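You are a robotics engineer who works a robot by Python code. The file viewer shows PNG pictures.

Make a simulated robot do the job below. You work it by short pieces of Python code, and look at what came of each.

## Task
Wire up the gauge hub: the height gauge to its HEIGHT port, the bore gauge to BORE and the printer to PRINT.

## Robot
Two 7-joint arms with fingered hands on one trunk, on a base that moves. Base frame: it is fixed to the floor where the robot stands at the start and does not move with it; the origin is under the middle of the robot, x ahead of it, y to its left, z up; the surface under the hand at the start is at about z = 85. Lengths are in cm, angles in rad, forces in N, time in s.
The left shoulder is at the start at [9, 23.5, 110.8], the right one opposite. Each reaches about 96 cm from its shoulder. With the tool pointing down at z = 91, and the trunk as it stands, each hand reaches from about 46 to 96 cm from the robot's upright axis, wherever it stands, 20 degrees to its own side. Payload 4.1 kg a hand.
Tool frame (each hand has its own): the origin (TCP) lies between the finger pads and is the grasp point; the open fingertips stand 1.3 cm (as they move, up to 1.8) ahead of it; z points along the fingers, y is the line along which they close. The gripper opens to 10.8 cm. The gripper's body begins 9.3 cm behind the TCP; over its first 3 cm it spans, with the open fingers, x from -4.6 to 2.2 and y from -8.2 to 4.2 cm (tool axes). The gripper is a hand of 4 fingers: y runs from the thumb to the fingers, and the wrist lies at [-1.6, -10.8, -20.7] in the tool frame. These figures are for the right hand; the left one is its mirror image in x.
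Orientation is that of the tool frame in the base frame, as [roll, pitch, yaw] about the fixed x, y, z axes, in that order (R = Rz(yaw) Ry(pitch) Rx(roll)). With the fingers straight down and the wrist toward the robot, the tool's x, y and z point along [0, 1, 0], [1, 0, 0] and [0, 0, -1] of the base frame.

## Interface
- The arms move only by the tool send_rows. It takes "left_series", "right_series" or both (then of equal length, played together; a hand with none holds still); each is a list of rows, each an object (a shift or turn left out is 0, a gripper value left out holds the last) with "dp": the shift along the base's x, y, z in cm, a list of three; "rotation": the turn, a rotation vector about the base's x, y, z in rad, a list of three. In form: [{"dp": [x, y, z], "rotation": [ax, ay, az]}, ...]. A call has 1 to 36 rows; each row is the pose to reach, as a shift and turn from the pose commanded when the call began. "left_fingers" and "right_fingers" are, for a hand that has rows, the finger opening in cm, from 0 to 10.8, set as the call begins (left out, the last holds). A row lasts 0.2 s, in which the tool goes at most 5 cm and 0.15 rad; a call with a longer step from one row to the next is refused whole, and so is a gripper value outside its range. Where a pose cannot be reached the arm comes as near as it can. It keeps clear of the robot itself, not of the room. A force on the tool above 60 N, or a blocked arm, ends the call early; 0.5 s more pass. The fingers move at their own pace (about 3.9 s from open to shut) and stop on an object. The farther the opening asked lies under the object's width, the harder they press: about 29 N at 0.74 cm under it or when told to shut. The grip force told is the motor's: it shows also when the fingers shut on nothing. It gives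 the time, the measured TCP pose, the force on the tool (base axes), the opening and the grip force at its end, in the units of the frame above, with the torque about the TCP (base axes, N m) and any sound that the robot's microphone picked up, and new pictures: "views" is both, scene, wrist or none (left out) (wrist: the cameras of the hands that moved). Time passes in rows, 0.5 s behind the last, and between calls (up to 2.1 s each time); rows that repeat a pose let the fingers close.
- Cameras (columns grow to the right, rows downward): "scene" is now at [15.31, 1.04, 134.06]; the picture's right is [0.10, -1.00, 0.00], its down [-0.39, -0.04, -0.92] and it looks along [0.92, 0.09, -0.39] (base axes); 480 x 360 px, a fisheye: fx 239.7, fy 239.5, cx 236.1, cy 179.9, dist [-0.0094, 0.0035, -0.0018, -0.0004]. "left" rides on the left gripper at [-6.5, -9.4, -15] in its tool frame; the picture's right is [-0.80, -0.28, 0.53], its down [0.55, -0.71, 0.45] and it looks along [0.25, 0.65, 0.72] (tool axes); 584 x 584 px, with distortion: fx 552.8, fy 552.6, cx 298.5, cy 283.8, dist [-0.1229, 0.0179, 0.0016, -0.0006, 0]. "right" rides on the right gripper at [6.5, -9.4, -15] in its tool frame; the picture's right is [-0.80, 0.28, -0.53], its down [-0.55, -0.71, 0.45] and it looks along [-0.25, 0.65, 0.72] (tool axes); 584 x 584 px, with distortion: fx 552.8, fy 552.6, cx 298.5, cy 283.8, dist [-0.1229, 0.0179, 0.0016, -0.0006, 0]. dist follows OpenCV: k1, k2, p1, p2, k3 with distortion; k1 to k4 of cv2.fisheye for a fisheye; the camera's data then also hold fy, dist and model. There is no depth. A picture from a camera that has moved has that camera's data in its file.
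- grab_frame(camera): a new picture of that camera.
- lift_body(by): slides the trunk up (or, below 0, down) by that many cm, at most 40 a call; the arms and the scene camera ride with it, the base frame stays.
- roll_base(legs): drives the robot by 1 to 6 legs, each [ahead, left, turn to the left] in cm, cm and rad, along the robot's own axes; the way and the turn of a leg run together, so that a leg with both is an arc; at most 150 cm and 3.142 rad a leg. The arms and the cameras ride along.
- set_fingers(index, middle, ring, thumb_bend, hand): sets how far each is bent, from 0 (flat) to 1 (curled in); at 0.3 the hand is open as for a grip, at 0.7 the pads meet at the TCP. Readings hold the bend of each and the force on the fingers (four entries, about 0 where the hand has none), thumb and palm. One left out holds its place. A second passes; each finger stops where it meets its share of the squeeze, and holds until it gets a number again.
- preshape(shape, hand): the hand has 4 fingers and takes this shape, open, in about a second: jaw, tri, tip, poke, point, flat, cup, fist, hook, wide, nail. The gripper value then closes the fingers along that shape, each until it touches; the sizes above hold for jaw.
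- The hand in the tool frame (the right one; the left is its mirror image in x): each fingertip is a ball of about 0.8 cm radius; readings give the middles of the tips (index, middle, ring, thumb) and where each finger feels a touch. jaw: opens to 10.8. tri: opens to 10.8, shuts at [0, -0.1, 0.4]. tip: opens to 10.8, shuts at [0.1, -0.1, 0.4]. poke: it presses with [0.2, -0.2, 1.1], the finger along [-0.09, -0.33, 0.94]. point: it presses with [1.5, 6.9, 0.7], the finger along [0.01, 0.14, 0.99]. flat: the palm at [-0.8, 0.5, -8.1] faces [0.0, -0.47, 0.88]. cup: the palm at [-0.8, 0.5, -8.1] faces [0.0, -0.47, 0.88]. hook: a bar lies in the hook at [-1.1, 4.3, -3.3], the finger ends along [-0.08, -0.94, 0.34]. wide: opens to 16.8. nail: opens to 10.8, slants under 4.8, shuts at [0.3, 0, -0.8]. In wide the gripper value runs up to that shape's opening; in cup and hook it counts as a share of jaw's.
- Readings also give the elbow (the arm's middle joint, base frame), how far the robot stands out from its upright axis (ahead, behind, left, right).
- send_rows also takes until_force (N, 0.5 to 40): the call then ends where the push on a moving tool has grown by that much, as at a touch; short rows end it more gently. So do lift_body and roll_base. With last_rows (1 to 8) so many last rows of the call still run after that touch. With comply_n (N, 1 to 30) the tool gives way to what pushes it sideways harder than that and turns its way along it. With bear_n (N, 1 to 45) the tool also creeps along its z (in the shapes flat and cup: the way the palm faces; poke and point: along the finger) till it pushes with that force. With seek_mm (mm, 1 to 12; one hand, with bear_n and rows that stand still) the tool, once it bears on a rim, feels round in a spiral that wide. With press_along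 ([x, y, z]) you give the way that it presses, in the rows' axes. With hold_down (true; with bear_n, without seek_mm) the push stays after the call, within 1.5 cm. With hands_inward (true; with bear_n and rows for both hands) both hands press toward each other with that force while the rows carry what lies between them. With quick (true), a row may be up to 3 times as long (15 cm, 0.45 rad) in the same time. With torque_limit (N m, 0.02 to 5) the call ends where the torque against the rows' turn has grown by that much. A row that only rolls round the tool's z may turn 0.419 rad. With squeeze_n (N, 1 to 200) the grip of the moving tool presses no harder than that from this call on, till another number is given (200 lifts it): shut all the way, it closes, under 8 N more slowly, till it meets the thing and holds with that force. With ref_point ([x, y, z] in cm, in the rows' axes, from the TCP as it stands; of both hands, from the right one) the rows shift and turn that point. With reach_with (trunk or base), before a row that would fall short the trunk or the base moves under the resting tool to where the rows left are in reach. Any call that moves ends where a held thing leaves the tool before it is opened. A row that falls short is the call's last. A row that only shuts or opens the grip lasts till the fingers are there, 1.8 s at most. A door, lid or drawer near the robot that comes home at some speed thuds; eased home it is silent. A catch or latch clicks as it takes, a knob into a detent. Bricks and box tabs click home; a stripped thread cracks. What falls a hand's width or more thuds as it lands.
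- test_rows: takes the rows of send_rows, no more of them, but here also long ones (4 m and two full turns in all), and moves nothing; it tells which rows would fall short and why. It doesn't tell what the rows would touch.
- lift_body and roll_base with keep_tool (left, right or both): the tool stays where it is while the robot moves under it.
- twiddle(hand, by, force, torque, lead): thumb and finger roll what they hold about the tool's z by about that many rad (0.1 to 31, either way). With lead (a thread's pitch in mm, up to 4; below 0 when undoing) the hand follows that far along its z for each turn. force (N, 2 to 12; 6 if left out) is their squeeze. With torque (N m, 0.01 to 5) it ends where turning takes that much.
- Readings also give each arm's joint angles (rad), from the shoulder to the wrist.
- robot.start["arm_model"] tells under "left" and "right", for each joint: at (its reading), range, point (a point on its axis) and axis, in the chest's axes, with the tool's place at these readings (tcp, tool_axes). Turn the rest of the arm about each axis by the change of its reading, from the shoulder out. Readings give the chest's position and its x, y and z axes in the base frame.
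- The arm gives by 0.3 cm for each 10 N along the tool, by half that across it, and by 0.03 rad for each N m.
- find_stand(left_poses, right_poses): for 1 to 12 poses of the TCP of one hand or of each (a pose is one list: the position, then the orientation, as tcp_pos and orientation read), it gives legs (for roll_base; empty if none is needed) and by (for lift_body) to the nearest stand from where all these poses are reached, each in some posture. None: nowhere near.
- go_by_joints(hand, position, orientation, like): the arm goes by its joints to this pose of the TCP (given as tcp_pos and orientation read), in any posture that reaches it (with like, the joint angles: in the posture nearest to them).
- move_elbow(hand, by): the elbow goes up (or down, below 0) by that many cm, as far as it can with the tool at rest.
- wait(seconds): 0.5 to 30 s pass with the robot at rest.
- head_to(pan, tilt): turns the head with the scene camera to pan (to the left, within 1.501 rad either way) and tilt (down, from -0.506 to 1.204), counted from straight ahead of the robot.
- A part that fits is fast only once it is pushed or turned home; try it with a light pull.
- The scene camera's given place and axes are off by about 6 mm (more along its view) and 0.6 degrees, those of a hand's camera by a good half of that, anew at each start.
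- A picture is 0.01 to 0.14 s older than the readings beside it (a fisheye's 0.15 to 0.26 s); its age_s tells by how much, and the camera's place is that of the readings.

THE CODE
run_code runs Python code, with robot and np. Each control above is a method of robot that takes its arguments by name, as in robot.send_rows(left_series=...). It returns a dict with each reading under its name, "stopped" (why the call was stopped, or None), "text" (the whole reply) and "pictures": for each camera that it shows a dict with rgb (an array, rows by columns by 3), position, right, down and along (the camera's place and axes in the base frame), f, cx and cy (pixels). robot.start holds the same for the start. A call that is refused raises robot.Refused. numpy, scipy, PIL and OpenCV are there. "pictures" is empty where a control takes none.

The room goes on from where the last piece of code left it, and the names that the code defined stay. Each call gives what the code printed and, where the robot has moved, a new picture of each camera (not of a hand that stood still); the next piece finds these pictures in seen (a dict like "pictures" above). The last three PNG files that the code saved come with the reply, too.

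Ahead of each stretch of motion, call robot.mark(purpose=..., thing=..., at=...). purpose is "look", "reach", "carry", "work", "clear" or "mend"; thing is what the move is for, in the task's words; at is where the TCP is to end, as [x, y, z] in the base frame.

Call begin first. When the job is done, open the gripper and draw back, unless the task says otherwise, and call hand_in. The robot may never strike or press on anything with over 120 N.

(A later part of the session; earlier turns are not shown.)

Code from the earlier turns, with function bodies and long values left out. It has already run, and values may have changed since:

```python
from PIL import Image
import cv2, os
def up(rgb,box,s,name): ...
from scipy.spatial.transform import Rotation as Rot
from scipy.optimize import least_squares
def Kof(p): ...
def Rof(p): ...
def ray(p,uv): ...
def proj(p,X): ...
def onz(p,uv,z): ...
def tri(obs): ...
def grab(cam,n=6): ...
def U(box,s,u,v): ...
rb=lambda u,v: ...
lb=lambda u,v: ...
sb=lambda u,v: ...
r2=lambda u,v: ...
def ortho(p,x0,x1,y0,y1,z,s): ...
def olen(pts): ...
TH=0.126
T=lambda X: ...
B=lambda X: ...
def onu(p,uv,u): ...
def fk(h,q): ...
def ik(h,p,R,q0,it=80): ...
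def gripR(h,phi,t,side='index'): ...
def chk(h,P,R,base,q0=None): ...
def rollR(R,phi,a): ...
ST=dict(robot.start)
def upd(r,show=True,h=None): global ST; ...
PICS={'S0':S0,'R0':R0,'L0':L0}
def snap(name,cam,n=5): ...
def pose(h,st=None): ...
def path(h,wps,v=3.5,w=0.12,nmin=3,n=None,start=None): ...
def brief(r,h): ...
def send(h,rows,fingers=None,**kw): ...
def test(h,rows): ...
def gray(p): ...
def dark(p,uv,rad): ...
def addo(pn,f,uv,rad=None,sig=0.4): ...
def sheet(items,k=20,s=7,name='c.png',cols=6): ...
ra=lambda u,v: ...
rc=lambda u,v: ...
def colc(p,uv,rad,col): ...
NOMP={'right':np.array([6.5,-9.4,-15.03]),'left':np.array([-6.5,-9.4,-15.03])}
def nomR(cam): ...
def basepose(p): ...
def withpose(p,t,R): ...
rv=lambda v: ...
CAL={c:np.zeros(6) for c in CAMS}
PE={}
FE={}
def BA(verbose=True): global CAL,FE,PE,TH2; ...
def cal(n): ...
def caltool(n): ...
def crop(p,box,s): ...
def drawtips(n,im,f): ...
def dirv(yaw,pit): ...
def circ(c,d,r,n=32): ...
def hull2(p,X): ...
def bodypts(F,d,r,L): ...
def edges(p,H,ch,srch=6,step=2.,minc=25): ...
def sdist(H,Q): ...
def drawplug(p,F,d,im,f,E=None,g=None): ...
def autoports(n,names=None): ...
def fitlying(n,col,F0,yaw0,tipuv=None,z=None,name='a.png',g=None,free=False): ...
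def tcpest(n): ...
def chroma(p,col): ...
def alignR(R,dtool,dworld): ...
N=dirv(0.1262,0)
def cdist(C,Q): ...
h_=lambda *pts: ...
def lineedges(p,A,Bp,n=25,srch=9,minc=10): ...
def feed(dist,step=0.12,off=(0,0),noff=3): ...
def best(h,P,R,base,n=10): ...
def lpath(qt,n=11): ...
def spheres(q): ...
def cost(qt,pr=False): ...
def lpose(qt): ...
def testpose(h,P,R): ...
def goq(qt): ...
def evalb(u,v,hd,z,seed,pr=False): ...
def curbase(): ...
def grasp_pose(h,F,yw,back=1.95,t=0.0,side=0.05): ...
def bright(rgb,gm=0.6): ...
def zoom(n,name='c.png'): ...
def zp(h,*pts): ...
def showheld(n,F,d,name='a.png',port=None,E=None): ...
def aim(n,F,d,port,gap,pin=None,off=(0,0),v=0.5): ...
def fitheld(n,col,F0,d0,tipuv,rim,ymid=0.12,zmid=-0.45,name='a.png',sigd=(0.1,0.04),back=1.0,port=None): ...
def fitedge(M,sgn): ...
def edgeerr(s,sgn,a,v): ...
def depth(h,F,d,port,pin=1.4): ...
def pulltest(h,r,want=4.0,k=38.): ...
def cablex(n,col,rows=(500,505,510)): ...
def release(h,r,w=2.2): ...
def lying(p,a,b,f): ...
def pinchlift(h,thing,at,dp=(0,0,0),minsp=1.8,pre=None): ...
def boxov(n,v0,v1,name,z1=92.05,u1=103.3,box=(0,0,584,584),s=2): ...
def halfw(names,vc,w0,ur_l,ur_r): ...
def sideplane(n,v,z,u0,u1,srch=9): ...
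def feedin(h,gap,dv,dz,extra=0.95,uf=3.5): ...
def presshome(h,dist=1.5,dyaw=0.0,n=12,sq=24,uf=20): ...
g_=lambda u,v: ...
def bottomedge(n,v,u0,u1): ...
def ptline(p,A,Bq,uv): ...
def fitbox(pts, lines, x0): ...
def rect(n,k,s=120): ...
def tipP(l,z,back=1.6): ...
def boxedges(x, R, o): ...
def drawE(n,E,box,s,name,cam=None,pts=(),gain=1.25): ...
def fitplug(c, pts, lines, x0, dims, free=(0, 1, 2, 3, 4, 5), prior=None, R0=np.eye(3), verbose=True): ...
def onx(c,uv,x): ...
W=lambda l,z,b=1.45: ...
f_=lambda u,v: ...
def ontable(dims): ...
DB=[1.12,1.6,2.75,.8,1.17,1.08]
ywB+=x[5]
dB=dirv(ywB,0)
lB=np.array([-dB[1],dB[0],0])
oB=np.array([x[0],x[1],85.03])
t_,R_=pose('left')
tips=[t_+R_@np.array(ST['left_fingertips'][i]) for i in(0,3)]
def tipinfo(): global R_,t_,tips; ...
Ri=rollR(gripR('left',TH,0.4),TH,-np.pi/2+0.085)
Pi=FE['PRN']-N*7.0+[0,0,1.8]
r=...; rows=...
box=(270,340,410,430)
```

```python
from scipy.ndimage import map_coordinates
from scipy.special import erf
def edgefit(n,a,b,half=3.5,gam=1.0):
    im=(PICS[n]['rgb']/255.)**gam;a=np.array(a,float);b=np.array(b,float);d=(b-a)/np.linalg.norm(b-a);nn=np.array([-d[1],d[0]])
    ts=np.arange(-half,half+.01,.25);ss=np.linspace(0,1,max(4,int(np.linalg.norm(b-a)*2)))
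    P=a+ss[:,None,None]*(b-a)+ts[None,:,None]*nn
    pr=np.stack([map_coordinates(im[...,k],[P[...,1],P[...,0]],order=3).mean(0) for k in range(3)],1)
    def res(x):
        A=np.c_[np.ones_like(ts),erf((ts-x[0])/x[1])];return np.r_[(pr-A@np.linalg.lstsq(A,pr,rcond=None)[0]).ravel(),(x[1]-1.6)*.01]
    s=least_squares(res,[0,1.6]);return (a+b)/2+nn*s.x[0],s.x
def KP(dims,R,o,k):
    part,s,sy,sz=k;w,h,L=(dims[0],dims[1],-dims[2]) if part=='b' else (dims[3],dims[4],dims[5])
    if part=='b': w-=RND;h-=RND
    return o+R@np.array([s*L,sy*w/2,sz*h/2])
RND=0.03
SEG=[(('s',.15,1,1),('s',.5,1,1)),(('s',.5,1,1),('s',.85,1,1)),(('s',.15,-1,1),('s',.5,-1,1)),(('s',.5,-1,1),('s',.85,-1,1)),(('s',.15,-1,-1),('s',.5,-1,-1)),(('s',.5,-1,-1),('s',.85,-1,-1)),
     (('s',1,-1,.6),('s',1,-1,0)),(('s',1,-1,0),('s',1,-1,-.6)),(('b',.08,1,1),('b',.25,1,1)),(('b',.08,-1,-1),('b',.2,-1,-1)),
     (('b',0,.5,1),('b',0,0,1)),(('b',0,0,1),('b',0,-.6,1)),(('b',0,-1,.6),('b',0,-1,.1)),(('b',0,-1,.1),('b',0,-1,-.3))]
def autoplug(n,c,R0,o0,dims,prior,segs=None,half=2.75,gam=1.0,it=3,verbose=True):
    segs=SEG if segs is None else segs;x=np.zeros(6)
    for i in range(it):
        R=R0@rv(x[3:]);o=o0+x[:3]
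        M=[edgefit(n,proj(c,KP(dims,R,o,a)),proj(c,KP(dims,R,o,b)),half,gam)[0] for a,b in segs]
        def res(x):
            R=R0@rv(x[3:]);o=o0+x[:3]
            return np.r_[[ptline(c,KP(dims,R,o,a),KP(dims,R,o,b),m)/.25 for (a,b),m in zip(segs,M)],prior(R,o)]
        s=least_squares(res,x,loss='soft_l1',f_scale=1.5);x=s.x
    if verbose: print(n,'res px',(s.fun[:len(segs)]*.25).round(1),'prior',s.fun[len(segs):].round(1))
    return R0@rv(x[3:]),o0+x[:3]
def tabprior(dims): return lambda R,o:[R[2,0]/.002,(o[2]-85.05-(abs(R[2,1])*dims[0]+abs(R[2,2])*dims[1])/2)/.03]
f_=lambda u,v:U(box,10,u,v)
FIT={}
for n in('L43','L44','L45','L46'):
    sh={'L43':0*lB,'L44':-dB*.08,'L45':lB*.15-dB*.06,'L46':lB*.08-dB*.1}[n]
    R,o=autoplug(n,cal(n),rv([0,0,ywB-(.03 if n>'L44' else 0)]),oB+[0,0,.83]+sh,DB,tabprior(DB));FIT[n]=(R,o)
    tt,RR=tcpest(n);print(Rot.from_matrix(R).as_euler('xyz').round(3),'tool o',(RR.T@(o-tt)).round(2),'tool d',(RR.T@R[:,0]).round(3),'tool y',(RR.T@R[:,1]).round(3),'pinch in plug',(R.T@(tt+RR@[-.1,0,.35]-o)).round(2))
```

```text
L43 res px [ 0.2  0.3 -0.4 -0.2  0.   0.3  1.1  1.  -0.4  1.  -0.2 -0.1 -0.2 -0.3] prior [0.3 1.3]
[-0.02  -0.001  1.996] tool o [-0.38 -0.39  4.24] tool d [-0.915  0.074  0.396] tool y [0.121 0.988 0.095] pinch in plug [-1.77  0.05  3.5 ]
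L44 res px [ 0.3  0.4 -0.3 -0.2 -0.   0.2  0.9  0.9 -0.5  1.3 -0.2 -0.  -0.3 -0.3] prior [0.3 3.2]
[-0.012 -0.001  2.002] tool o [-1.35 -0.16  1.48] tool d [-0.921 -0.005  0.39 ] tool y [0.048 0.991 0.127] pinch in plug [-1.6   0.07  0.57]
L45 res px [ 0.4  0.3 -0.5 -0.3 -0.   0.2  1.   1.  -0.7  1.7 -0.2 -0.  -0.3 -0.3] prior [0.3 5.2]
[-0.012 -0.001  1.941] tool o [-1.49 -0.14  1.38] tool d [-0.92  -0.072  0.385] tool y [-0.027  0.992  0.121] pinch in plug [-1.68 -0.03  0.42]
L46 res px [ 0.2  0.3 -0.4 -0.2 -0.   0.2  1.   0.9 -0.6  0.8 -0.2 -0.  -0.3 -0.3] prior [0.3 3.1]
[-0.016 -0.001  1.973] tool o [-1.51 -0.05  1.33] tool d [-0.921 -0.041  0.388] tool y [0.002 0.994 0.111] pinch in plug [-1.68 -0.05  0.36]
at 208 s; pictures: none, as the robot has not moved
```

```python
ns=list(FIT);MS={n:[edgefit(n,proj(cal(n),KP(DB,*FIT[n],a)),proj(cal(n),KP(DB,*FIT[n],b)),2.75)[0] for a,b in SEG] for n in ns};CS={n:cal(n) for n in ns}
def res(x):
    dims=[x[0],x[1],2.75,x[2],x[3],x[4]];o_=[]
    for i,n in enumerate(ns):
        y=x[5+3*i:8+3*i];R=rv([0,0,y[2]]);o=np.array([y[0],y[1],85.03+0.82])
        o_+=[ptline(CS[n],KP(dims,R,o,a),KP(dims,R,o,b),m) for (a,b),m in zip(SEG,MS[n])]
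    return np.array(o_)
s=least_squares(res,np.r_[1.12,1.6,.8,1.17,1.08,np.concatenate([[*FIT[n][1][:2],2.0] for n in ns])],loss='soft_l1',f_scale=.3);print(s.x[:5].round(3),np.abs(s.fun).mean());print(s.fun.reshape(4,-1).round(1))
DB=[s.x[0],s.x[1],2.75,*s.x[2:5]]
for n in ns:
    R,o=autoplug(n,cal(n),*FIT[n],DB,tabprior(DB),verbose=False);FIT[n]=(R,o)
    tt,RR=tcpest(n);print(Rot.from_matrix(R).as_euler('xyz').round(3),'tool o',(RR.T@(o-tt)).round(2),'tool d',(RR.T@R[:,0]).round(3),'tool y',(RR.T@R[:,1]).round(3),'pinch in plug',(R.T@(tt+RR@[-.1,0,.35]-o)).round(2))
Rt,ot=RR.T@R,RR.T@(o-tt)
def heldprior(Rref,pin,pz,st=.03): 
    return lambda R,o:[(R.T@(np.array(pin)-o))[1]/.05,((R.T@(np.array(pin)-o))[2]-pz)/.06,R[:,0]@Rref[:,2]/st]
HF={}
for n in('L47','L48'):
  for st in(.03,.2):
    R,o=autoplug(n,caltool(n),Rt,ot+[-.08,-.03,.03],DB,heldprior(Rt,[-.15,0.0,.35],.36,st));HF[n,st]=(R,o)
    print('tool o',o.round(2),'d',R[:,0].round(3),'y',R[:,1].round(3),'rel',Rot.from_matrix(Rt.T@R).as_rotvec().round(3))
R,o=HF['L48',.03]
drawE('L48',boxedges(DB,R,o),box,9,'a.png',cam=caltool('L48'),gain=1.0)
tt,RR=tcpest('L48');print('world axes in T',[T(RR@R[:,i]).round(3) for i in range(3)])
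```

```text
[1.064 1.833 0.821 1.18  1.134] 0.08116483766318913
[[ 0.  -0.1  0.   0.   0.1  0.1  0.1  0.1 -0.1  0.1 -0.1 -0.1  0.  -0. ]
 [ 0.1 -0.1  0.1 -0.1  0.1  0.  -0.  -0.   0.2 -0.   0.1  0.  -0.  -0. ]
 [ 0.3  0.1 -0.1 -0.1  0.   0.   0.   0.  -0.1  0.7  0.1  0.1 -0.1 -0.1]
 [ 0.  -0.1  0.1  0.  -0.  -0.  -0.1 -0.1  0.2 -0.2  0.   0.1  0.   0. ]]
[ 0.003 -0.     2.031] tool o [-0.38 -0.44  4.17] tool d [-0.911  0.108  0.399] tool y [0.144 0.988 0.06 ] pinch in plug [-1.73  0.24  3.43]
[0.005 0.    2.037] tool o [-1.33 -0.17  1.47] tool d [-0.918  0.03   0.395] tool y [0.074 0.993 0.097] pinch in plug [-1.57  0.15  0.57]
[0.    0.001 1.967] tool o [-1.45 -0.11  1.43] tool d [-0.92  -0.046  0.388] tool y [-0.008  0.995  0.1  ] pinch in plug [-1.67 -0.    0.47]
[0.003 0.001 2.001] tool o [-1.49 -0.05  1.33] tool d [-0.92  -0.013  0.391] tool y [0.02  0.996 0.082] pinch in plug [-1.66  0.    0.36]
L47 res px [-0.4 -0.5 -0.   0.1  0.1  0.3 -0.2  0.2 -0.3  0.1 -0.  -0.   0.   0. ] prior [-0.4  0.3  0.1]
tool o [-1.5  -0.07  1.32] d [-0.922 -0.041  0.385] y [-0.016  0.998  0.068] rel [ 0.027 -0.004 -0.028]
L47 res px [-0.4 -0.5 -0.   0.1  0.1  0.4 -0.2  0.2 -0.3  0.1  0.  -0.   0.   0. ] prior [-0.4  0.3  0. ]
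tool o [-1.5  -0.07  1.32] d [-0.922 -0.041  0.386] y [-0.016  0.998  0.068] rel [ 0.027 -0.003 -0.028]
L48 res px [-0.4 -0.6  0.1 -0.   0.5  0.6 -0.5  2.1 -0.2  0.8  0.1 -0.  -0.  -0.1] prior [0.3 0.7 0.4]
tool o [-1.54 -0.12  1.35] d [-0.925 -0.063  0.376] y [-0.056  0.998  0.029] rel [ 0.078 -0.014 -0.05 ]
L48 res px [-0.4 -0.6  0.1 -0.   0.5  0.6 -0.6  2.1 -0.2  0.8  0.1  0.  -0.  -0.1] prior [0.3 0.7 0.1]
tool o [-1.55 -0.12  1.35] d [-0.925 -0.065  0.374] y [-0.058  0.998  0.03 ] rel [ 0.078 -0.016 -0.052]
world axes in T [array([0.998, 0.01 , 0.059]), array([ 0.058,  0.078, -0.995]), array([-0.014,  0.997,  0.077])]
at 208 s; pictures: a.png
```

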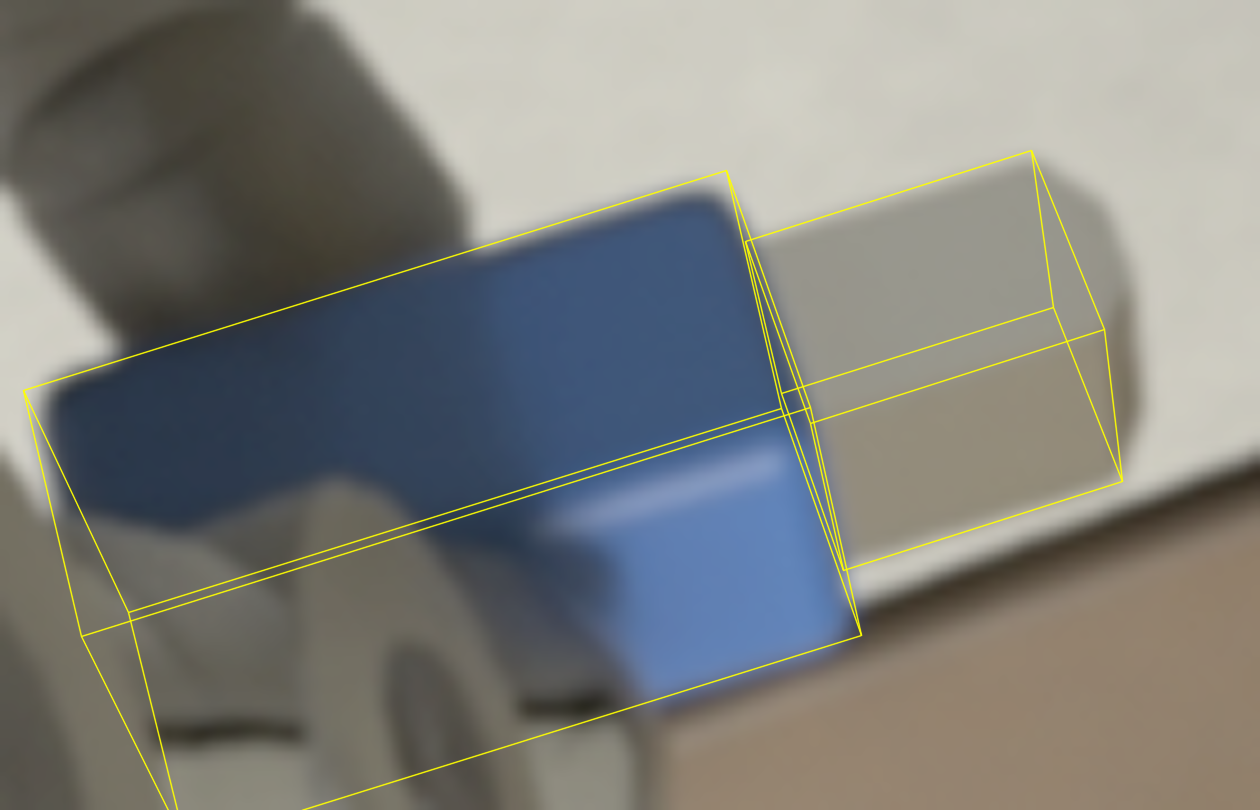

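```python
SEGL=[s_ for i,s_ in enumerate(SEG) if i!=9]+[(('b',.86,1,1),('b',.94,1,1))]
DB0=[1.12,1.6,2.75,.8,1.17,1.12]
FIT={}
for n in ns:
    sh={'L43':0*lB,'L44':-dB*.08,'L45':lB*.15-dB*.06,'L46':lB*.08-dB*.1}[n]
    FIT[n]=autoplug(n,cal(n),rv([0,0,ywB-(.03 if n>'L44' else 0)]),oB+[0,0,.83]+sh,DB0,tabprior(DB0),segs=SEGL,gam=2.2)
MS={n:[edgefit(n,proj(cal(n),KP(DB0,*FIT[n],a)),proj(cal(n),KP(DB0,*FIT[n],b)),2.75,2.2)[0] for a,b in SEGL] for n in ns}
def res(x):
    dims=[x[0],1.6,2.75,x[2],x[3],x[4]];o_=[]
    for i,n in enumerate(ns):
        y=x[5+3*i:8+3*i];R=rv([0,0,y[2]]);o=np.array([y[0],y[1],85.03+0.82])
        o_+=[ptline(CS[n],KP(dims,R,o,a),KP(dims,R,o,b),m) for (a,b),m in zip(SEGL,MS[n])]
    return np.array(o_)
s=least_squares(res,np.r_[1.12,1.6,.8,1.17,1.08,np.concatenate([[*FIT[n][1][:2],2.0] for n in ns])],loss='soft_l1',f_scale=.3);print(s.x[:5].round(3),np.abs(s.fun).mean())
DB=[s.x[0],1.6,2.75,*s.x[2:5]]
for n in ns:
    R,o=autoplug(n,cal(n),*FIT[n],DB,tabprior(DB),segs=SEGL,gam=2.2,verbose=False);FIT[n]=(R,o)
    tt,RR=tcpest(n);print(Rot.from_matrix(R).as_euler('xyz').round(3),'tool o',(RR.T@(o-tt)).round(2),'tool d',(RR.T@R[:,0]).round(3),'tool y',(RR.T@R[:,1]).round(3),'pinch in plug',(R.T@(tt+RR@[-.1,0,.35]-o)).round(2))
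Rt,ot=RR.T@R,RR.T@(o-tt)
for n in('L47','L48'):
    R,o=autoplug(n,caltool(n),*HF[n,.03],DB,heldprior(Rt,[-.15,0.0,.35],.36,.06),segs=SEGL,gam=2.2)
    print('tool o',o.round(2),'d',R[:,0].round(3),'y',R[:,1].round(3),'rel',Rot.from_matrix(Rt.T@R).as_rotvec().round(3))
RH,oH=R,o
drawE('L48',boxedges(DB,R,o),box,9,'a.png',cam=caltool('L48'),gain=1.0)
tt,RR=tcpest('L48');print('world axes in T',[T(RR@R[:,i]).round(3) for i in range(3)])
print('before',T(FE['PRN']),CAL['left'].round(3))
addo('L48','PRN',(466.3,287.2),sig=0.4);BA(False);print('after',T(FE['PRN']),PE['L48'].round(3),CAL['left'].round(3))
```

```text
L43 res px [-0.1  0.  -0.2  0.  -0.1  0.1  0.   0.1 -0.6 -0.1  0.1 -0.  -0.   0.1] prior [0.1 0.3]
L44 res px [-0.1  0.2 -0.1 -0.  -0.2  0.   0.  -0.  -0.5 -0.1  0.1 -0.   0.   0.1] prior [-0.   0.4]
L45 res px [ 0.2  0.2 -0.3 -0.1 -0.3 -0.1  0.1  0.1 -0.8 -0.2  0.1 -0.  -0.   0.1] prior [0.1 0.8]
L46 res px [ 0.   0.2 -0.2 -0.1 -0.2 -0.   0.  -0.1 -0.7 -0.1  0.2 -0.   0.   0.1] prior [-0.1  0.3]
[1.175 1.472 0.812 1.164 1.124] 0.10037218777628427
[0.001 0.    2.005] tool o [-0.36 -0.36  4.29] tool d [-0.914  0.083  0.397] tool y [0.121 0.99  0.073] pinch in plug [-1.78  0.1   3.55]
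[0.    0.    2.007] tool o [-1.32 -0.08  1.59] tool d [-0.92  -0.001  0.391] tool y [0.048 0.992 0.113] pinch in plug [-1.61 -0.    0.67]
[0.001 0.    1.944] tool o [-1.44 -0.03  1.54] tool d [-0.92  -0.07   0.386] tool y [-0.03   0.994  0.108] pinch in plug [-1.7  -0.13  0.57]
[-0.004  0.     1.983] tool o [-1.48  0.02  1.44] tool d [-0.921 -0.031  0.389] tool y [0.006 0.995 0.095] pinch in plug [-1.69 -0.11  0.46]
L47 res px [-0.3 -0.3 -0.   0.1 -0.   0.2 -0.2  0.3 -0.7  0.1  0.2 -0.2 -0.2  0.1] prior [-0.4 -0.1  0. ]
tool o [-1.51 -0.08  1.31] d [-0.921 -0.045  0.388] y [-0.016  0.997  0.077] rel [ 0.025 -0.    -0.013]
L48 res px [-0.2 -0.2 -0.   0.1 -0.1  0.3 -0.4  2.2 -0.3  0.1  0.3 -0.3 -0.2  0.1] prior [-0.4 -0.   0.1]
tool o [-1.57 -0.13  1.31] d [-0.923 -0.088  0.376] y [-0.08   0.996  0.036] rel [ 0.088 -0.011 -0.057]
world axes in T [array([0.996, 0.007, 0.084]), array([ 0.083,  0.081, -0.993]), array([-0.014,  0.997,  0.08 ])]
before [ 91.275 -27.028  89.047] [0.067 0.078 0.168 0.002 0.003 0.004]
after [ 91.242 -27.042  89.082] [ 0.011  0.017 -0.012  0.    -0.     0.   ] [0.069 0.067 0.152 0.002 0.003 0.004]
at 208 s; pictures: a.png
```

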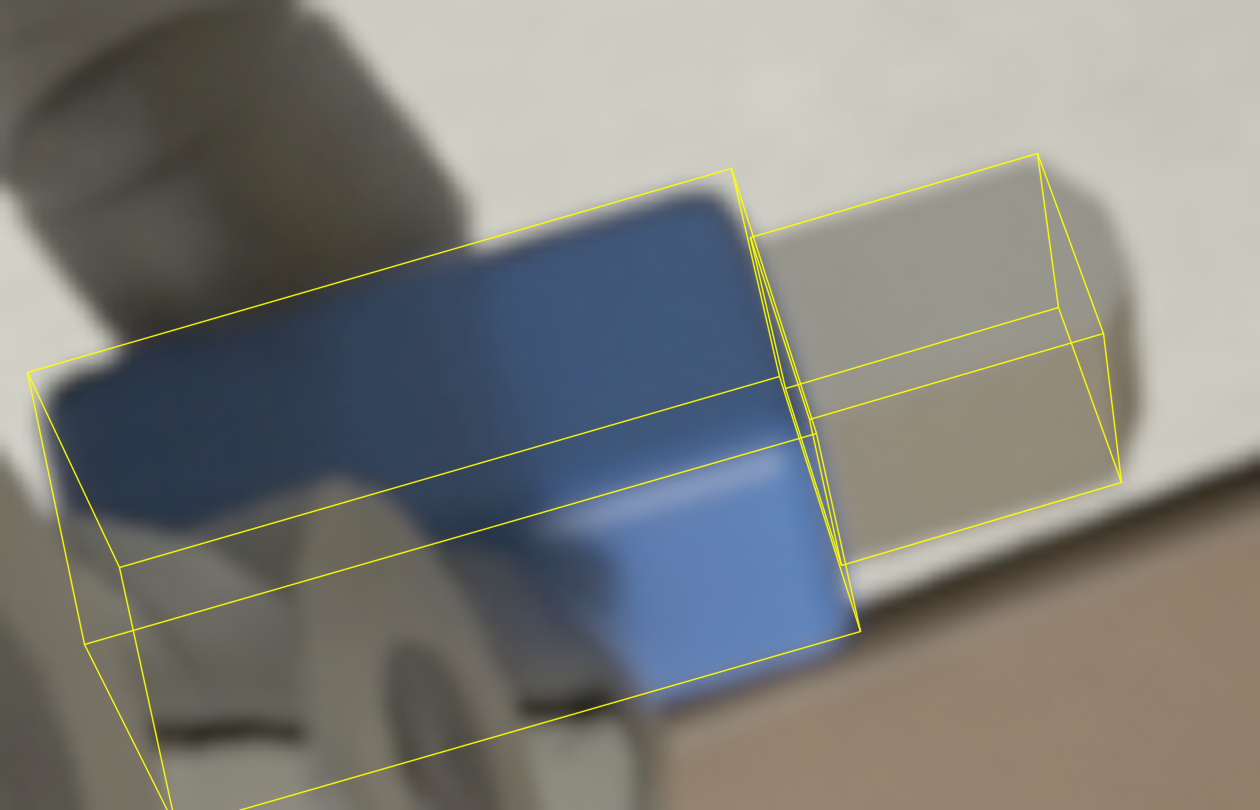

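```python
RH,oH=autoplug('L48',caltool('L48'),RH,oH,DB,heldprior(Rt,[-.15,0.04,.35],.41,.06),segs=SEGL,gam=2.2);print(oH,RH.round(3))
def portR(rollerr,sgn=-1): return rv([0,0,TH])@rv([sgn*(np.pi/2-rollerr),0,0])
def aimpose(port,gap,L,rollerr=0.045,off=(0,0),sgn=-1):
    Rn=portR(rollerr,sgn)@RH.T;return FE[port]-N*gap+B([0,*off])-Rn@(oH+RH[:,0]*L),Rn
Pn,Rn=aimpose('PRN',0.7,1.36)
for k in([-1.3,4.4,-8.5],[.7,4.4,-8.5],[2.8,4.4,-8.5],[-2.5,2,-8],NOMP['left']): print(T(Pn+Rn@np.array(k)).round(2))
st=tcpest('L48')
rows=path('left',[(Pn-N*1.2+[0,0,.25],Rn),(Pn,Rn)],v=0.6,w=0.025,start=st)
rt=test('left',rows+[{'dp':(np.array(rows[-1]['dp'])+N*2.6).tolist(),'rotation':rows[-1]['rotation']}])['text']
if 'every row is in reach' in rt:
    r=send('left',rows,until_force=4)
    p=snap('L49','left',8)
    box=(320,310,460,430)
    c=cal('L49');tt,RR=tcpest('L49')
    hole=[FE['PRN']+B([0,a*.63,b*.425]) for a,b in((1,1),(1,-1),(-1,-1),(-1,1))]
    drawE('L49',boxedges(DB,RR@RH,tt+RR@oH)+[(hole[i],hole[(i+1)%4]) for i in range(4)],box,9,'a.png',gain=1.0)
    up(bright(p['rgb'],.9),box,10,'b.png')
    print('tip-port',T(tt+RR@(oH+RH[:,0]*1.36)-FE['PRN']),[T(RR@RH[:,i]).round(3) for i in range(3)],proj(c,FE['PRN']))
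```

```text
L48 res px [-0.1 -0.2 -0.   0.1 -0.2  0.3 -0.4  2.2 -0.4  0.1  0.3 -0.3 -0.2  0.1] prior [-0.3 -0.2  0.2]
[-1.573 -0.104  1.349] [[-0.924 -0.083 -0.372]
 [-0.092  0.996  0.005]
 [ 0.37   0.039 -0.928]]
[ 84.87 -17.8   85.42]
[ 83.02 -18.56  85.55]
[ 81.08 -19.35  85.69]
[ 86.38 -17.94  87.69]
[ 88.53 -10.5   99.33]
9 rows: every row is in reach
left fingertips at the last pose, as now bent (base frame): [[92.8, -15.1, 88.0], [88.7, -9.8, 90.0], [86.8, -10.0, 90.3], [92.8, -15.2, 90.3]]
t 211.1 stopped: None | pos [ 89.94 -15.22  89.07] T [ 87.31 -26.4   89.07] F [0.3, 0.2, -0.2] M [0.02, 0.02, -0.01] w 0.78 gf 15.1
  ff [13.6, 0.0, 0.0, 0.0, 13.5, 0.0] bend [0.67, 1.0, 1.0, 0.68] tips [[-0.08, 1.21, 0.33], [0.91, -0.35, -6.36], [2.71, -0.55, -7.16], [-0.08, -1.17, 0.33]] 
  q [1.599, 0.548, -2.318, 1.307, -2.065, -0.321, 0.846] elbowT [ 68.4   4.8 130.8]
   left_touch : [[-0.16, 0.67, 0.41], None, None, [-0.16, -0.6, 0.33]]
   left joints allow a turn about the tool's z of : [0.175, -1.745]
tip-port [-0.636 -0.061 -0.055] [array([ 1.   , -0.004,  0.006]), array([ 0.006,  0.051, -0.999]), array([0.004, 0.999, 0.052])] [414.235 368.075]
at 211 s; pictures: scene, left, a.png, b.png
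```

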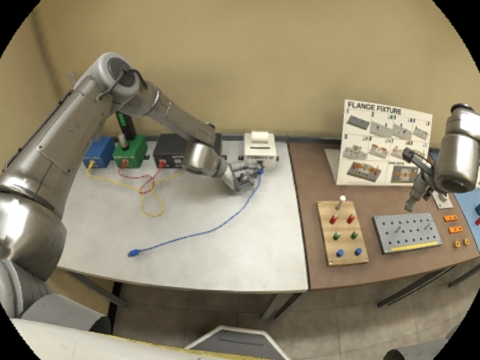

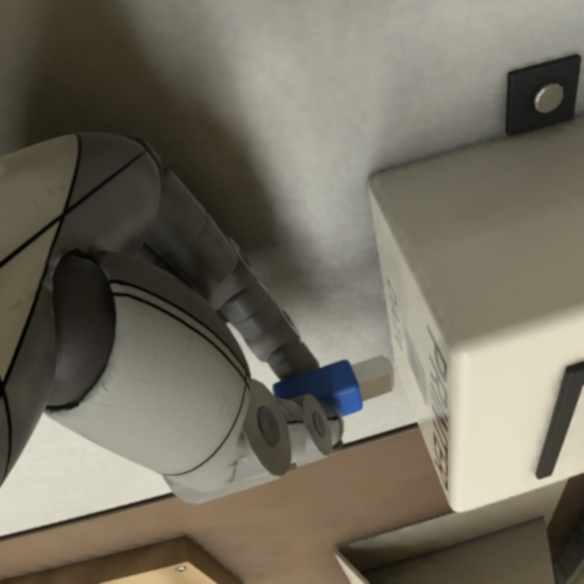

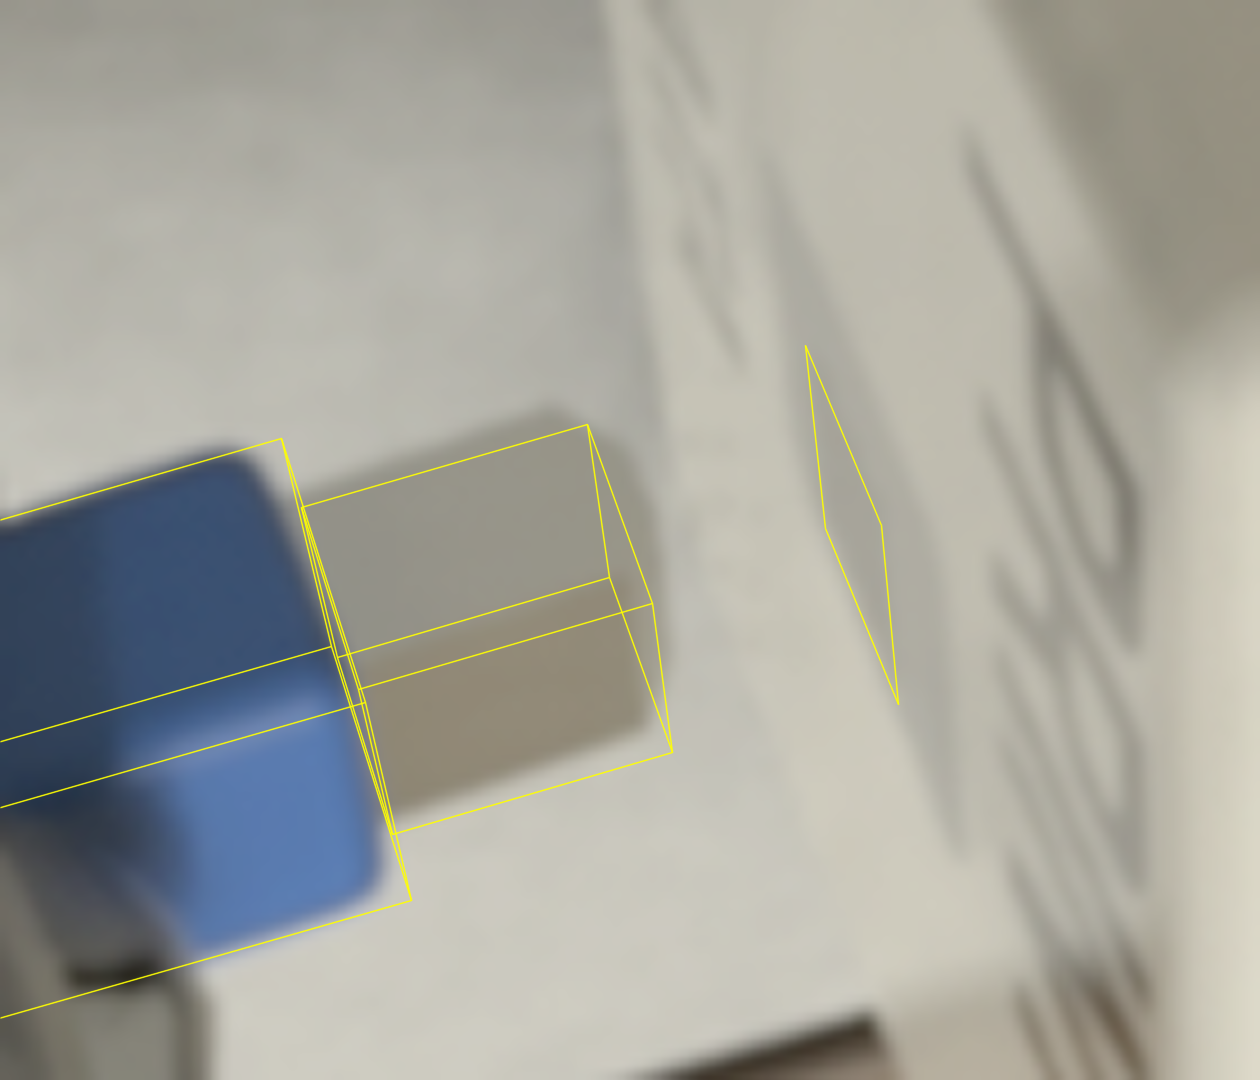

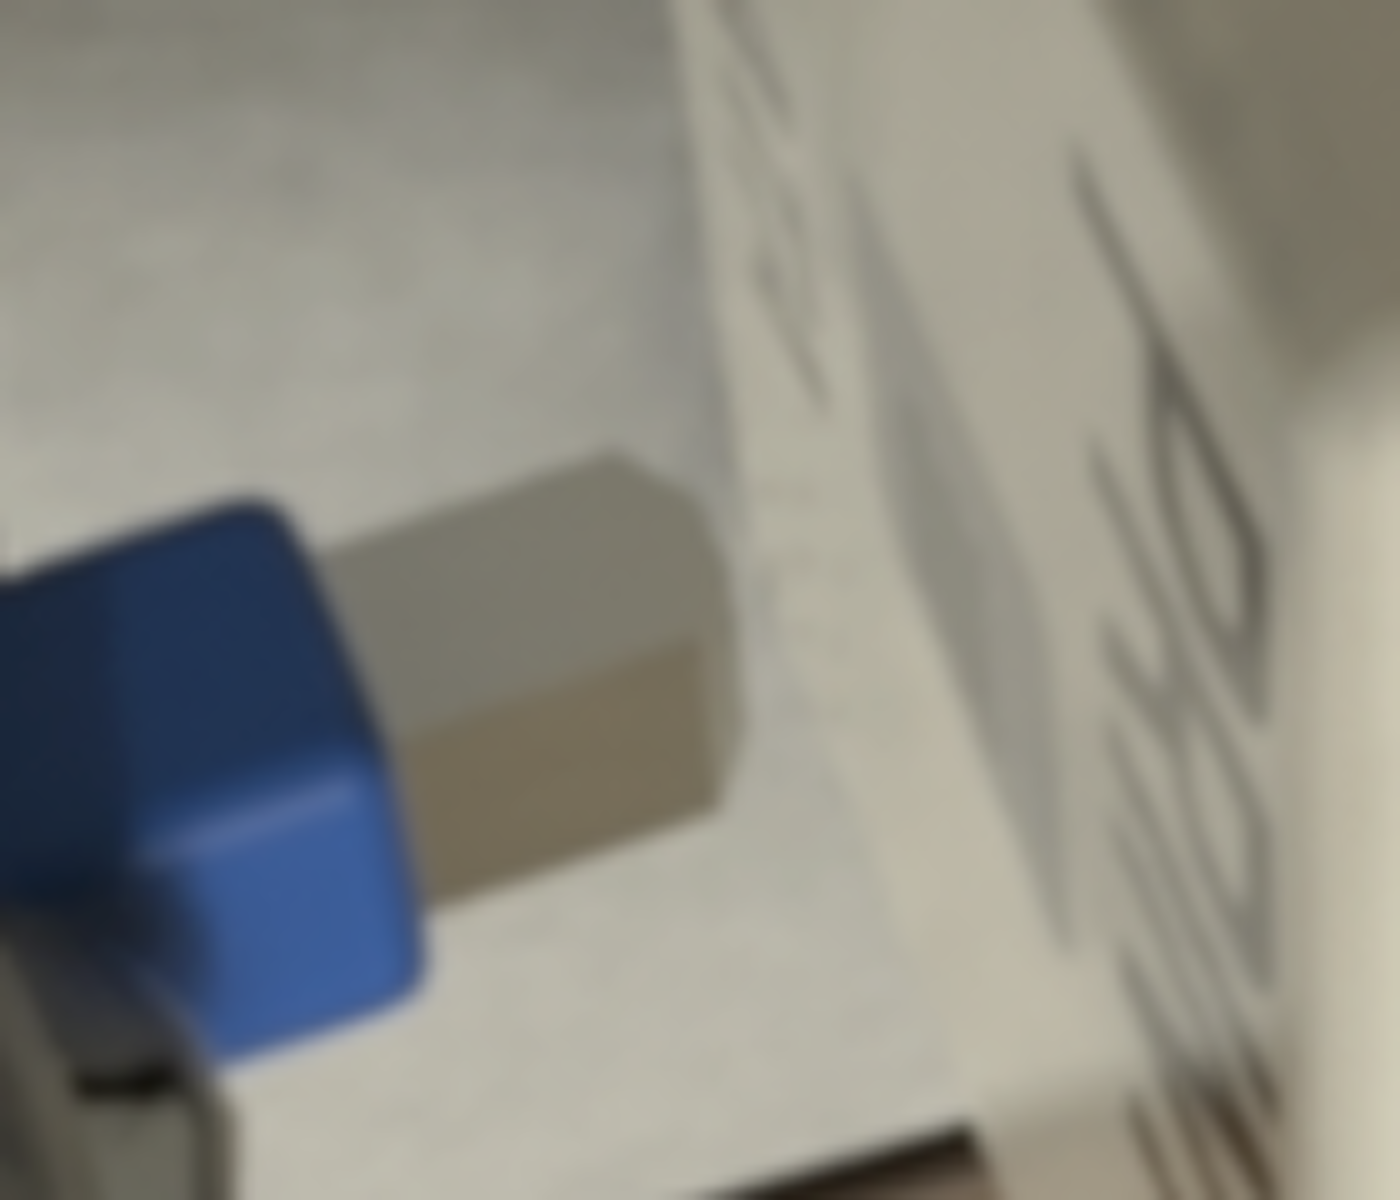

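```python
addo('L49','PRN',(415.5,365.5),sig=0.6);BA(False);print(T(FE['PRN']),PE['L49'].round(3))
SEGH=[s_ for i,s_ in enumerate(SEGL)]
for st_ in(.03,.1,.5):
    R,o=autoplug('L49',caltool('L49'),RH,oH+[.07,.06,-.03],DB,heldprior(Rt,[-.15,0.06,.35],.41,st_),segs=SEGH,gam=2.2)
    tt,RR=tcpest('L49')
    print('o',o.round(2),'rel',Rot.from_matrix(Rt.T@R).as_rotvec().round(3),'tip-port',T(tt+RR@(o+R[:,0]*1.36)-FE['PRN']),[T(RR@R[:,i]).round(3) for i in (0,2)])
bx=(265,345,405,425)
im=np.vstack([cv2.resize(bright(PICS[n]['rgb'],.7)[bx[1]:bx[3],bx[0]:bx[2]],None,fx=7,fy=7,interpolation=cv2.INTER_CUBIC) for n in('L48','L49')]);Image.fromarray(im).save('a.png')
s=snap('S40','scene',8);up(s['rgb'],(225,145,295,205),16,'b.png')
```

```text
[ 91.271 -27.039  89.057] [-0.027 -0.025  0.026 -0.     0.    -0.   ]
L49 res px [-0.3  0.1 -0.1  0.4 -0.2  0.5  1.5  0.2  0.9 -0.6  0.3 -0.2 -0.6 -0.3] prior [-0.8 -1.6  1.4]
o [-1.6  -0.09  1.21] rel [ 0.049 -0.045 -0.08 ] tip-port [-0.732  0.09   0.027] [array([0.999, 0.026, 0.023]), array([-0.027,  1.   ,  0.015])]
L49 res px [-0.3  0.1 -0.1  0.4 -0.2  0.5  1.6  0.1  0.9 -0.6  0.4 -0.2 -0.6 -0.3] prior [-0.9 -1.5  0.5]
o [-1.6  -0.09  1.21] rel [ 0.05  -0.052 -0.084] tip-port [-0.73   0.1    0.032] [array([0.999, 0.033, 0.027]), array([-0.033,  0.999,  0.015])]
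L49 res px [-0.3  0.1 -0.1  0.4 -0.2  0.5  1.6  0.1  0.9 -0.6  0.4 -0.1 -0.6 -0.3] prior [-0.9 -1.4  0.1]
o [-1.6  -0.09  1.21] rel [ 0.05  -0.053 -0.085] tip-port [-0.73   0.101  0.032] [array([0.999, 0.034, 0.028]), array([-0.034,  0.999,  0.015])]
at 211 s; pictures: a.png, b.png
```

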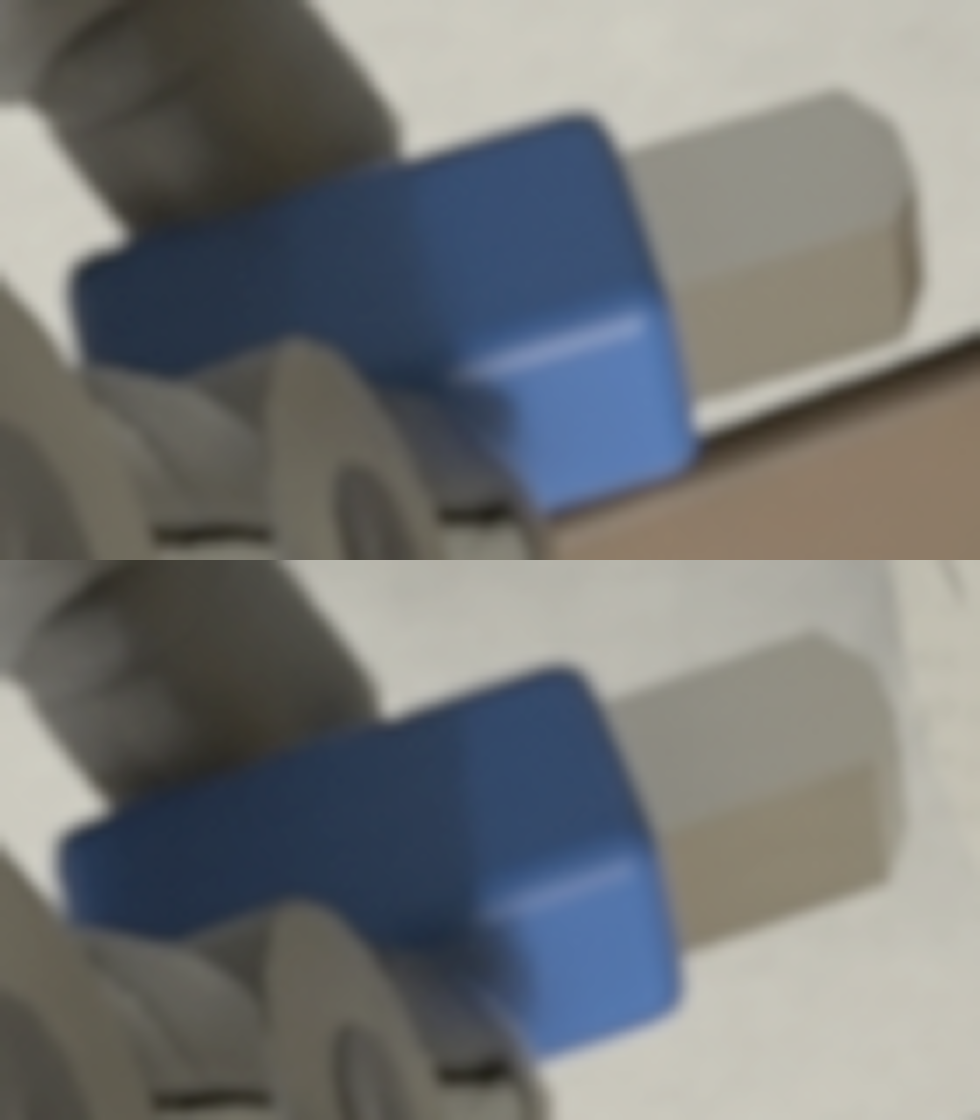

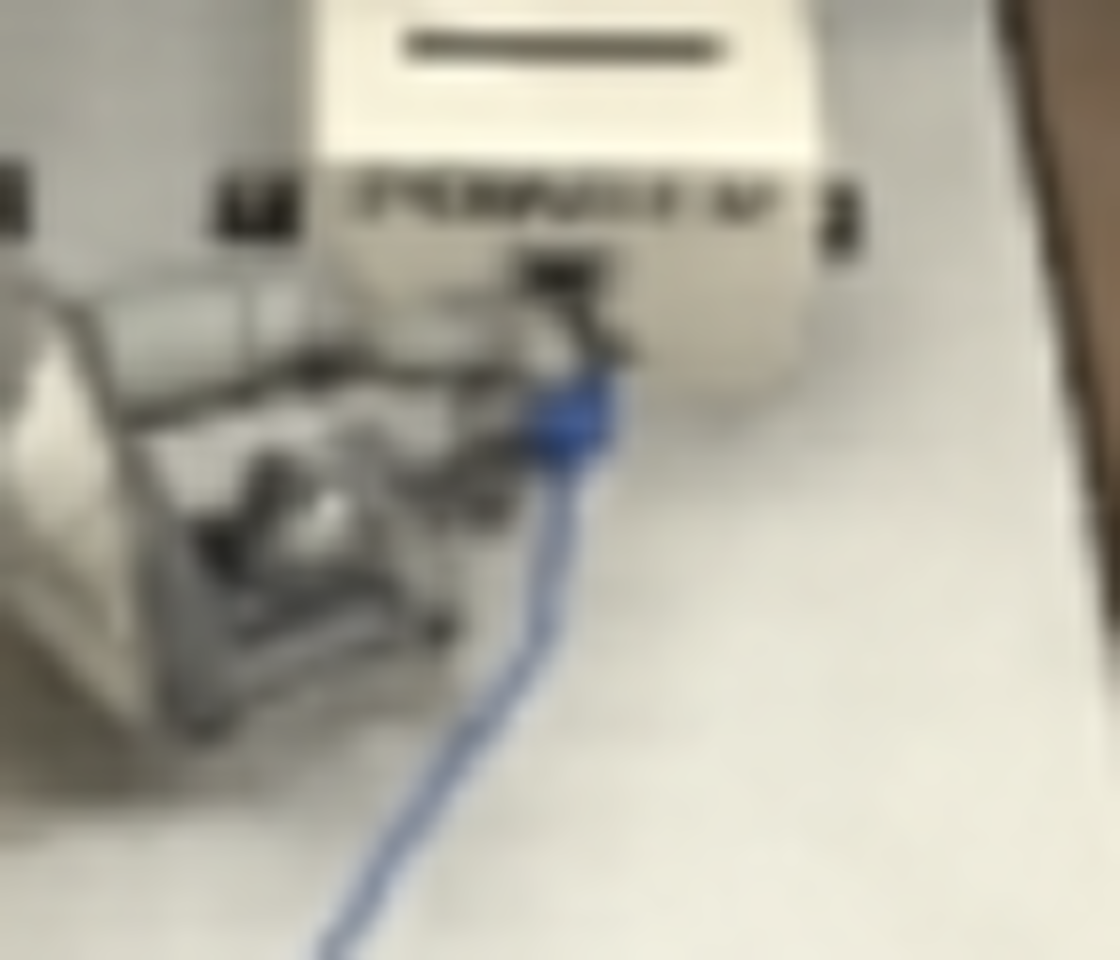

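```python
SEGH=[s_ for i,s_ in enumerate(SEGL) if i not in(6,7)]
for st_ in(.02,.1):
  for n,Ri_,oi in(('L48',RH,oH),('L49',RH@rv([0,0,.045]),oH+[.08,.05,-.03])):
    R,o=autoplug(n,caltool(n),Ri_,oi,DB,heldprior(Rt,[-.12,0.04,.35],.41,st_),segs=SEGH,gam=2.2,it=5)
    tt,RR=tcpest(n)
    print('o',o.round(2),'rel',Rot.from_matrix(Rt.T@R).as_rotvec().round(3),'tip-port',T(tt+RR@(o+R[:,0]*1.36)-FE['PRN']),[T(RR@R[:,i]).round(3) for i in (0,2)])
    if st_==.02 and n=='L49': R49,o49=R,o
drawE('L49',boxedges(DB,R49,o49),(270,340,410,430),9,'a.png',cam=caltool('L49'),gain=1.0)
```

```text
L48 res px [-0.1 -0.1 -0.1  0.1 -0.2  0.2 -0.4  0.1  0.1 -0.3 -0.   0.1] prior [-0.3 -0.3 -0.5]
o [-1.54 -0.08  1.39] rel [ 0.085  0.009 -0.046] tip-port [-3.731 -0.603  2.032] [array([ 0.997, -0.011,  0.072]), array([0.006, 0.997, 0.078])]
L49 res px [ 0.   0.1 -0.1 -0.1 -0.1  0.  -0.4  0.2  0.3 -0.3 -0.2  0.2] prior [-0.2 -0.5 -0.8]
o [-1.48 -0.01  1.37] rel [0.042 0.016 0.007] tip-port [-0.788 -0.174 -0.18 ] [array([ 0.997, -0.036, -0.063]), array([0.036, 0.999, 0.005])]
L48 res px [-0.1 -0.1 -0.1  0.  -0.2  0.2 -0.4  0.1  0.1 -0.3  0.   0.1] prior [-0.2 -0.3 -0.2]
o [-1.53 -0.08  1.4 ] rel [ 0.084  0.017 -0.04 ] tip-port [-3.735 -0.625  2.017] [array([ 0.998, -0.02 ,  0.066]), array([0.014, 0.997, 0.078])]
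L49 res px [ 0.1  0.1 -0.1 -0.1 -0.2 -0.  -0.5  0.2  0.1 -0.3 -0.   0.2] prior [-0.1 -0.6 -0.3]
o [-1.47 -0.    1.38] rel [0.04  0.03  0.017] tip-port [-0.799 -0.214 -0.205] [array([ 0.996, -0.051, -0.073]), array([0.051, 0.999, 0.003])]
at 211 s; pictures: a.png
```

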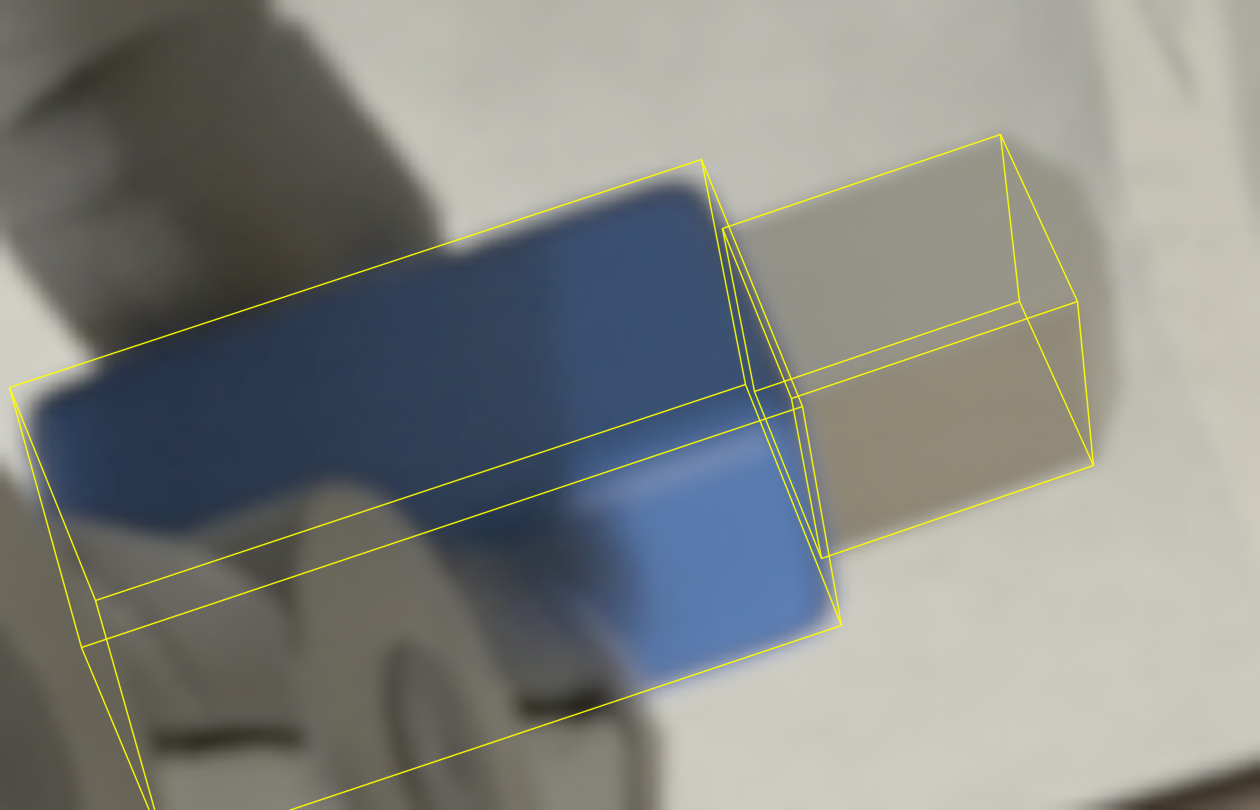

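```python
RH,oH=R49,o49
robot.mark(purpose='work',thing='printer plug into the printer DATA socket',at=(pose('left')[0]+N*2.1).round(1).tolist())
def feedbox(h,gap,dv,dz,rot,L,extra=1.0,uf=3.5):
    t_,R_=pose(h);g=R_@(oH+RH[:,0]*L);a0=max(gap-0.3,0.3);rows=[]
    for a in list(np.linspace(0,a0,5)[1:])+list(np.arange(a0+.12,gap+extra,.12)):
        k=min(1,a/(a0*.7));w=B(rot)*k
        rows.append({'dp':(B([a,dv*k,dz*k])+g-rv(w)@g).tolist(),'rotation':w.tolist()})
    return send(h,rows,until_force=uf)
r=feedbox('left',0.79,0.14,0.15,[0.02,-0.035,0.015],1.36)
p=snap('L50','left',6);tt,RR=tcpest('L50');print('tip-port',T(tt+RR@(oH+RH[:,0]*1.36)-FE['PRN']),'F',T(r['left_contact_force']))
drawE('L50',boxedges(DB,RR@RH,tt+RR@oH)+[(hole[i],hole[(i+1)%4]) for i in range(4)],(270,320,430,440),8,'a.png',gain=1.0)
```

```text
t 214.3 stopped: stopped in row 13 (left hand): the force on the tool changed by as much as was asked; the commanded pose now lies on the row's line, as far along as the tool got | pos [ 91.11 -14.88  89.19] T [ 88.52 -26.21  89.19] F [-0.7, 0.4, -0.4] M [0.03, -0.02, -0.08] w 0.79 gf 15.2
  ff [13.5, 0.0, 0.0, 0.1, 13.4, 0.1] bend [0.67, 1.0, 1.0, 0.68] tips [[-0.08, 1.21, 0.33], [0.91, -0.35, -6.36], [2.71, -0.55, -7.16], [-0.08, -1.17, 0.33]] 
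  q [1.592, 0.546, -2.306, 1.285, -2.054, -0.291, 0.822] elbowT [ 68.2   4.5 130.6]
   left_touch : [[-0.02, 0.68, 0.38], None, None, [-0.1, -0.69, 0.28]]
   left joints allow a turn about the tool's z of : [0.175, -1.571]
   stopped in row 13 (left hand) : the force on the tool changed by as much as was asked; the commanded pose now lies on the row's line, as far along as the tool got
tip-port [ 0.429  0.065 -0.02 ] F [-0.644  0.485 -0.4  ]
at 214 s; pictures: scene, left, a.png
```

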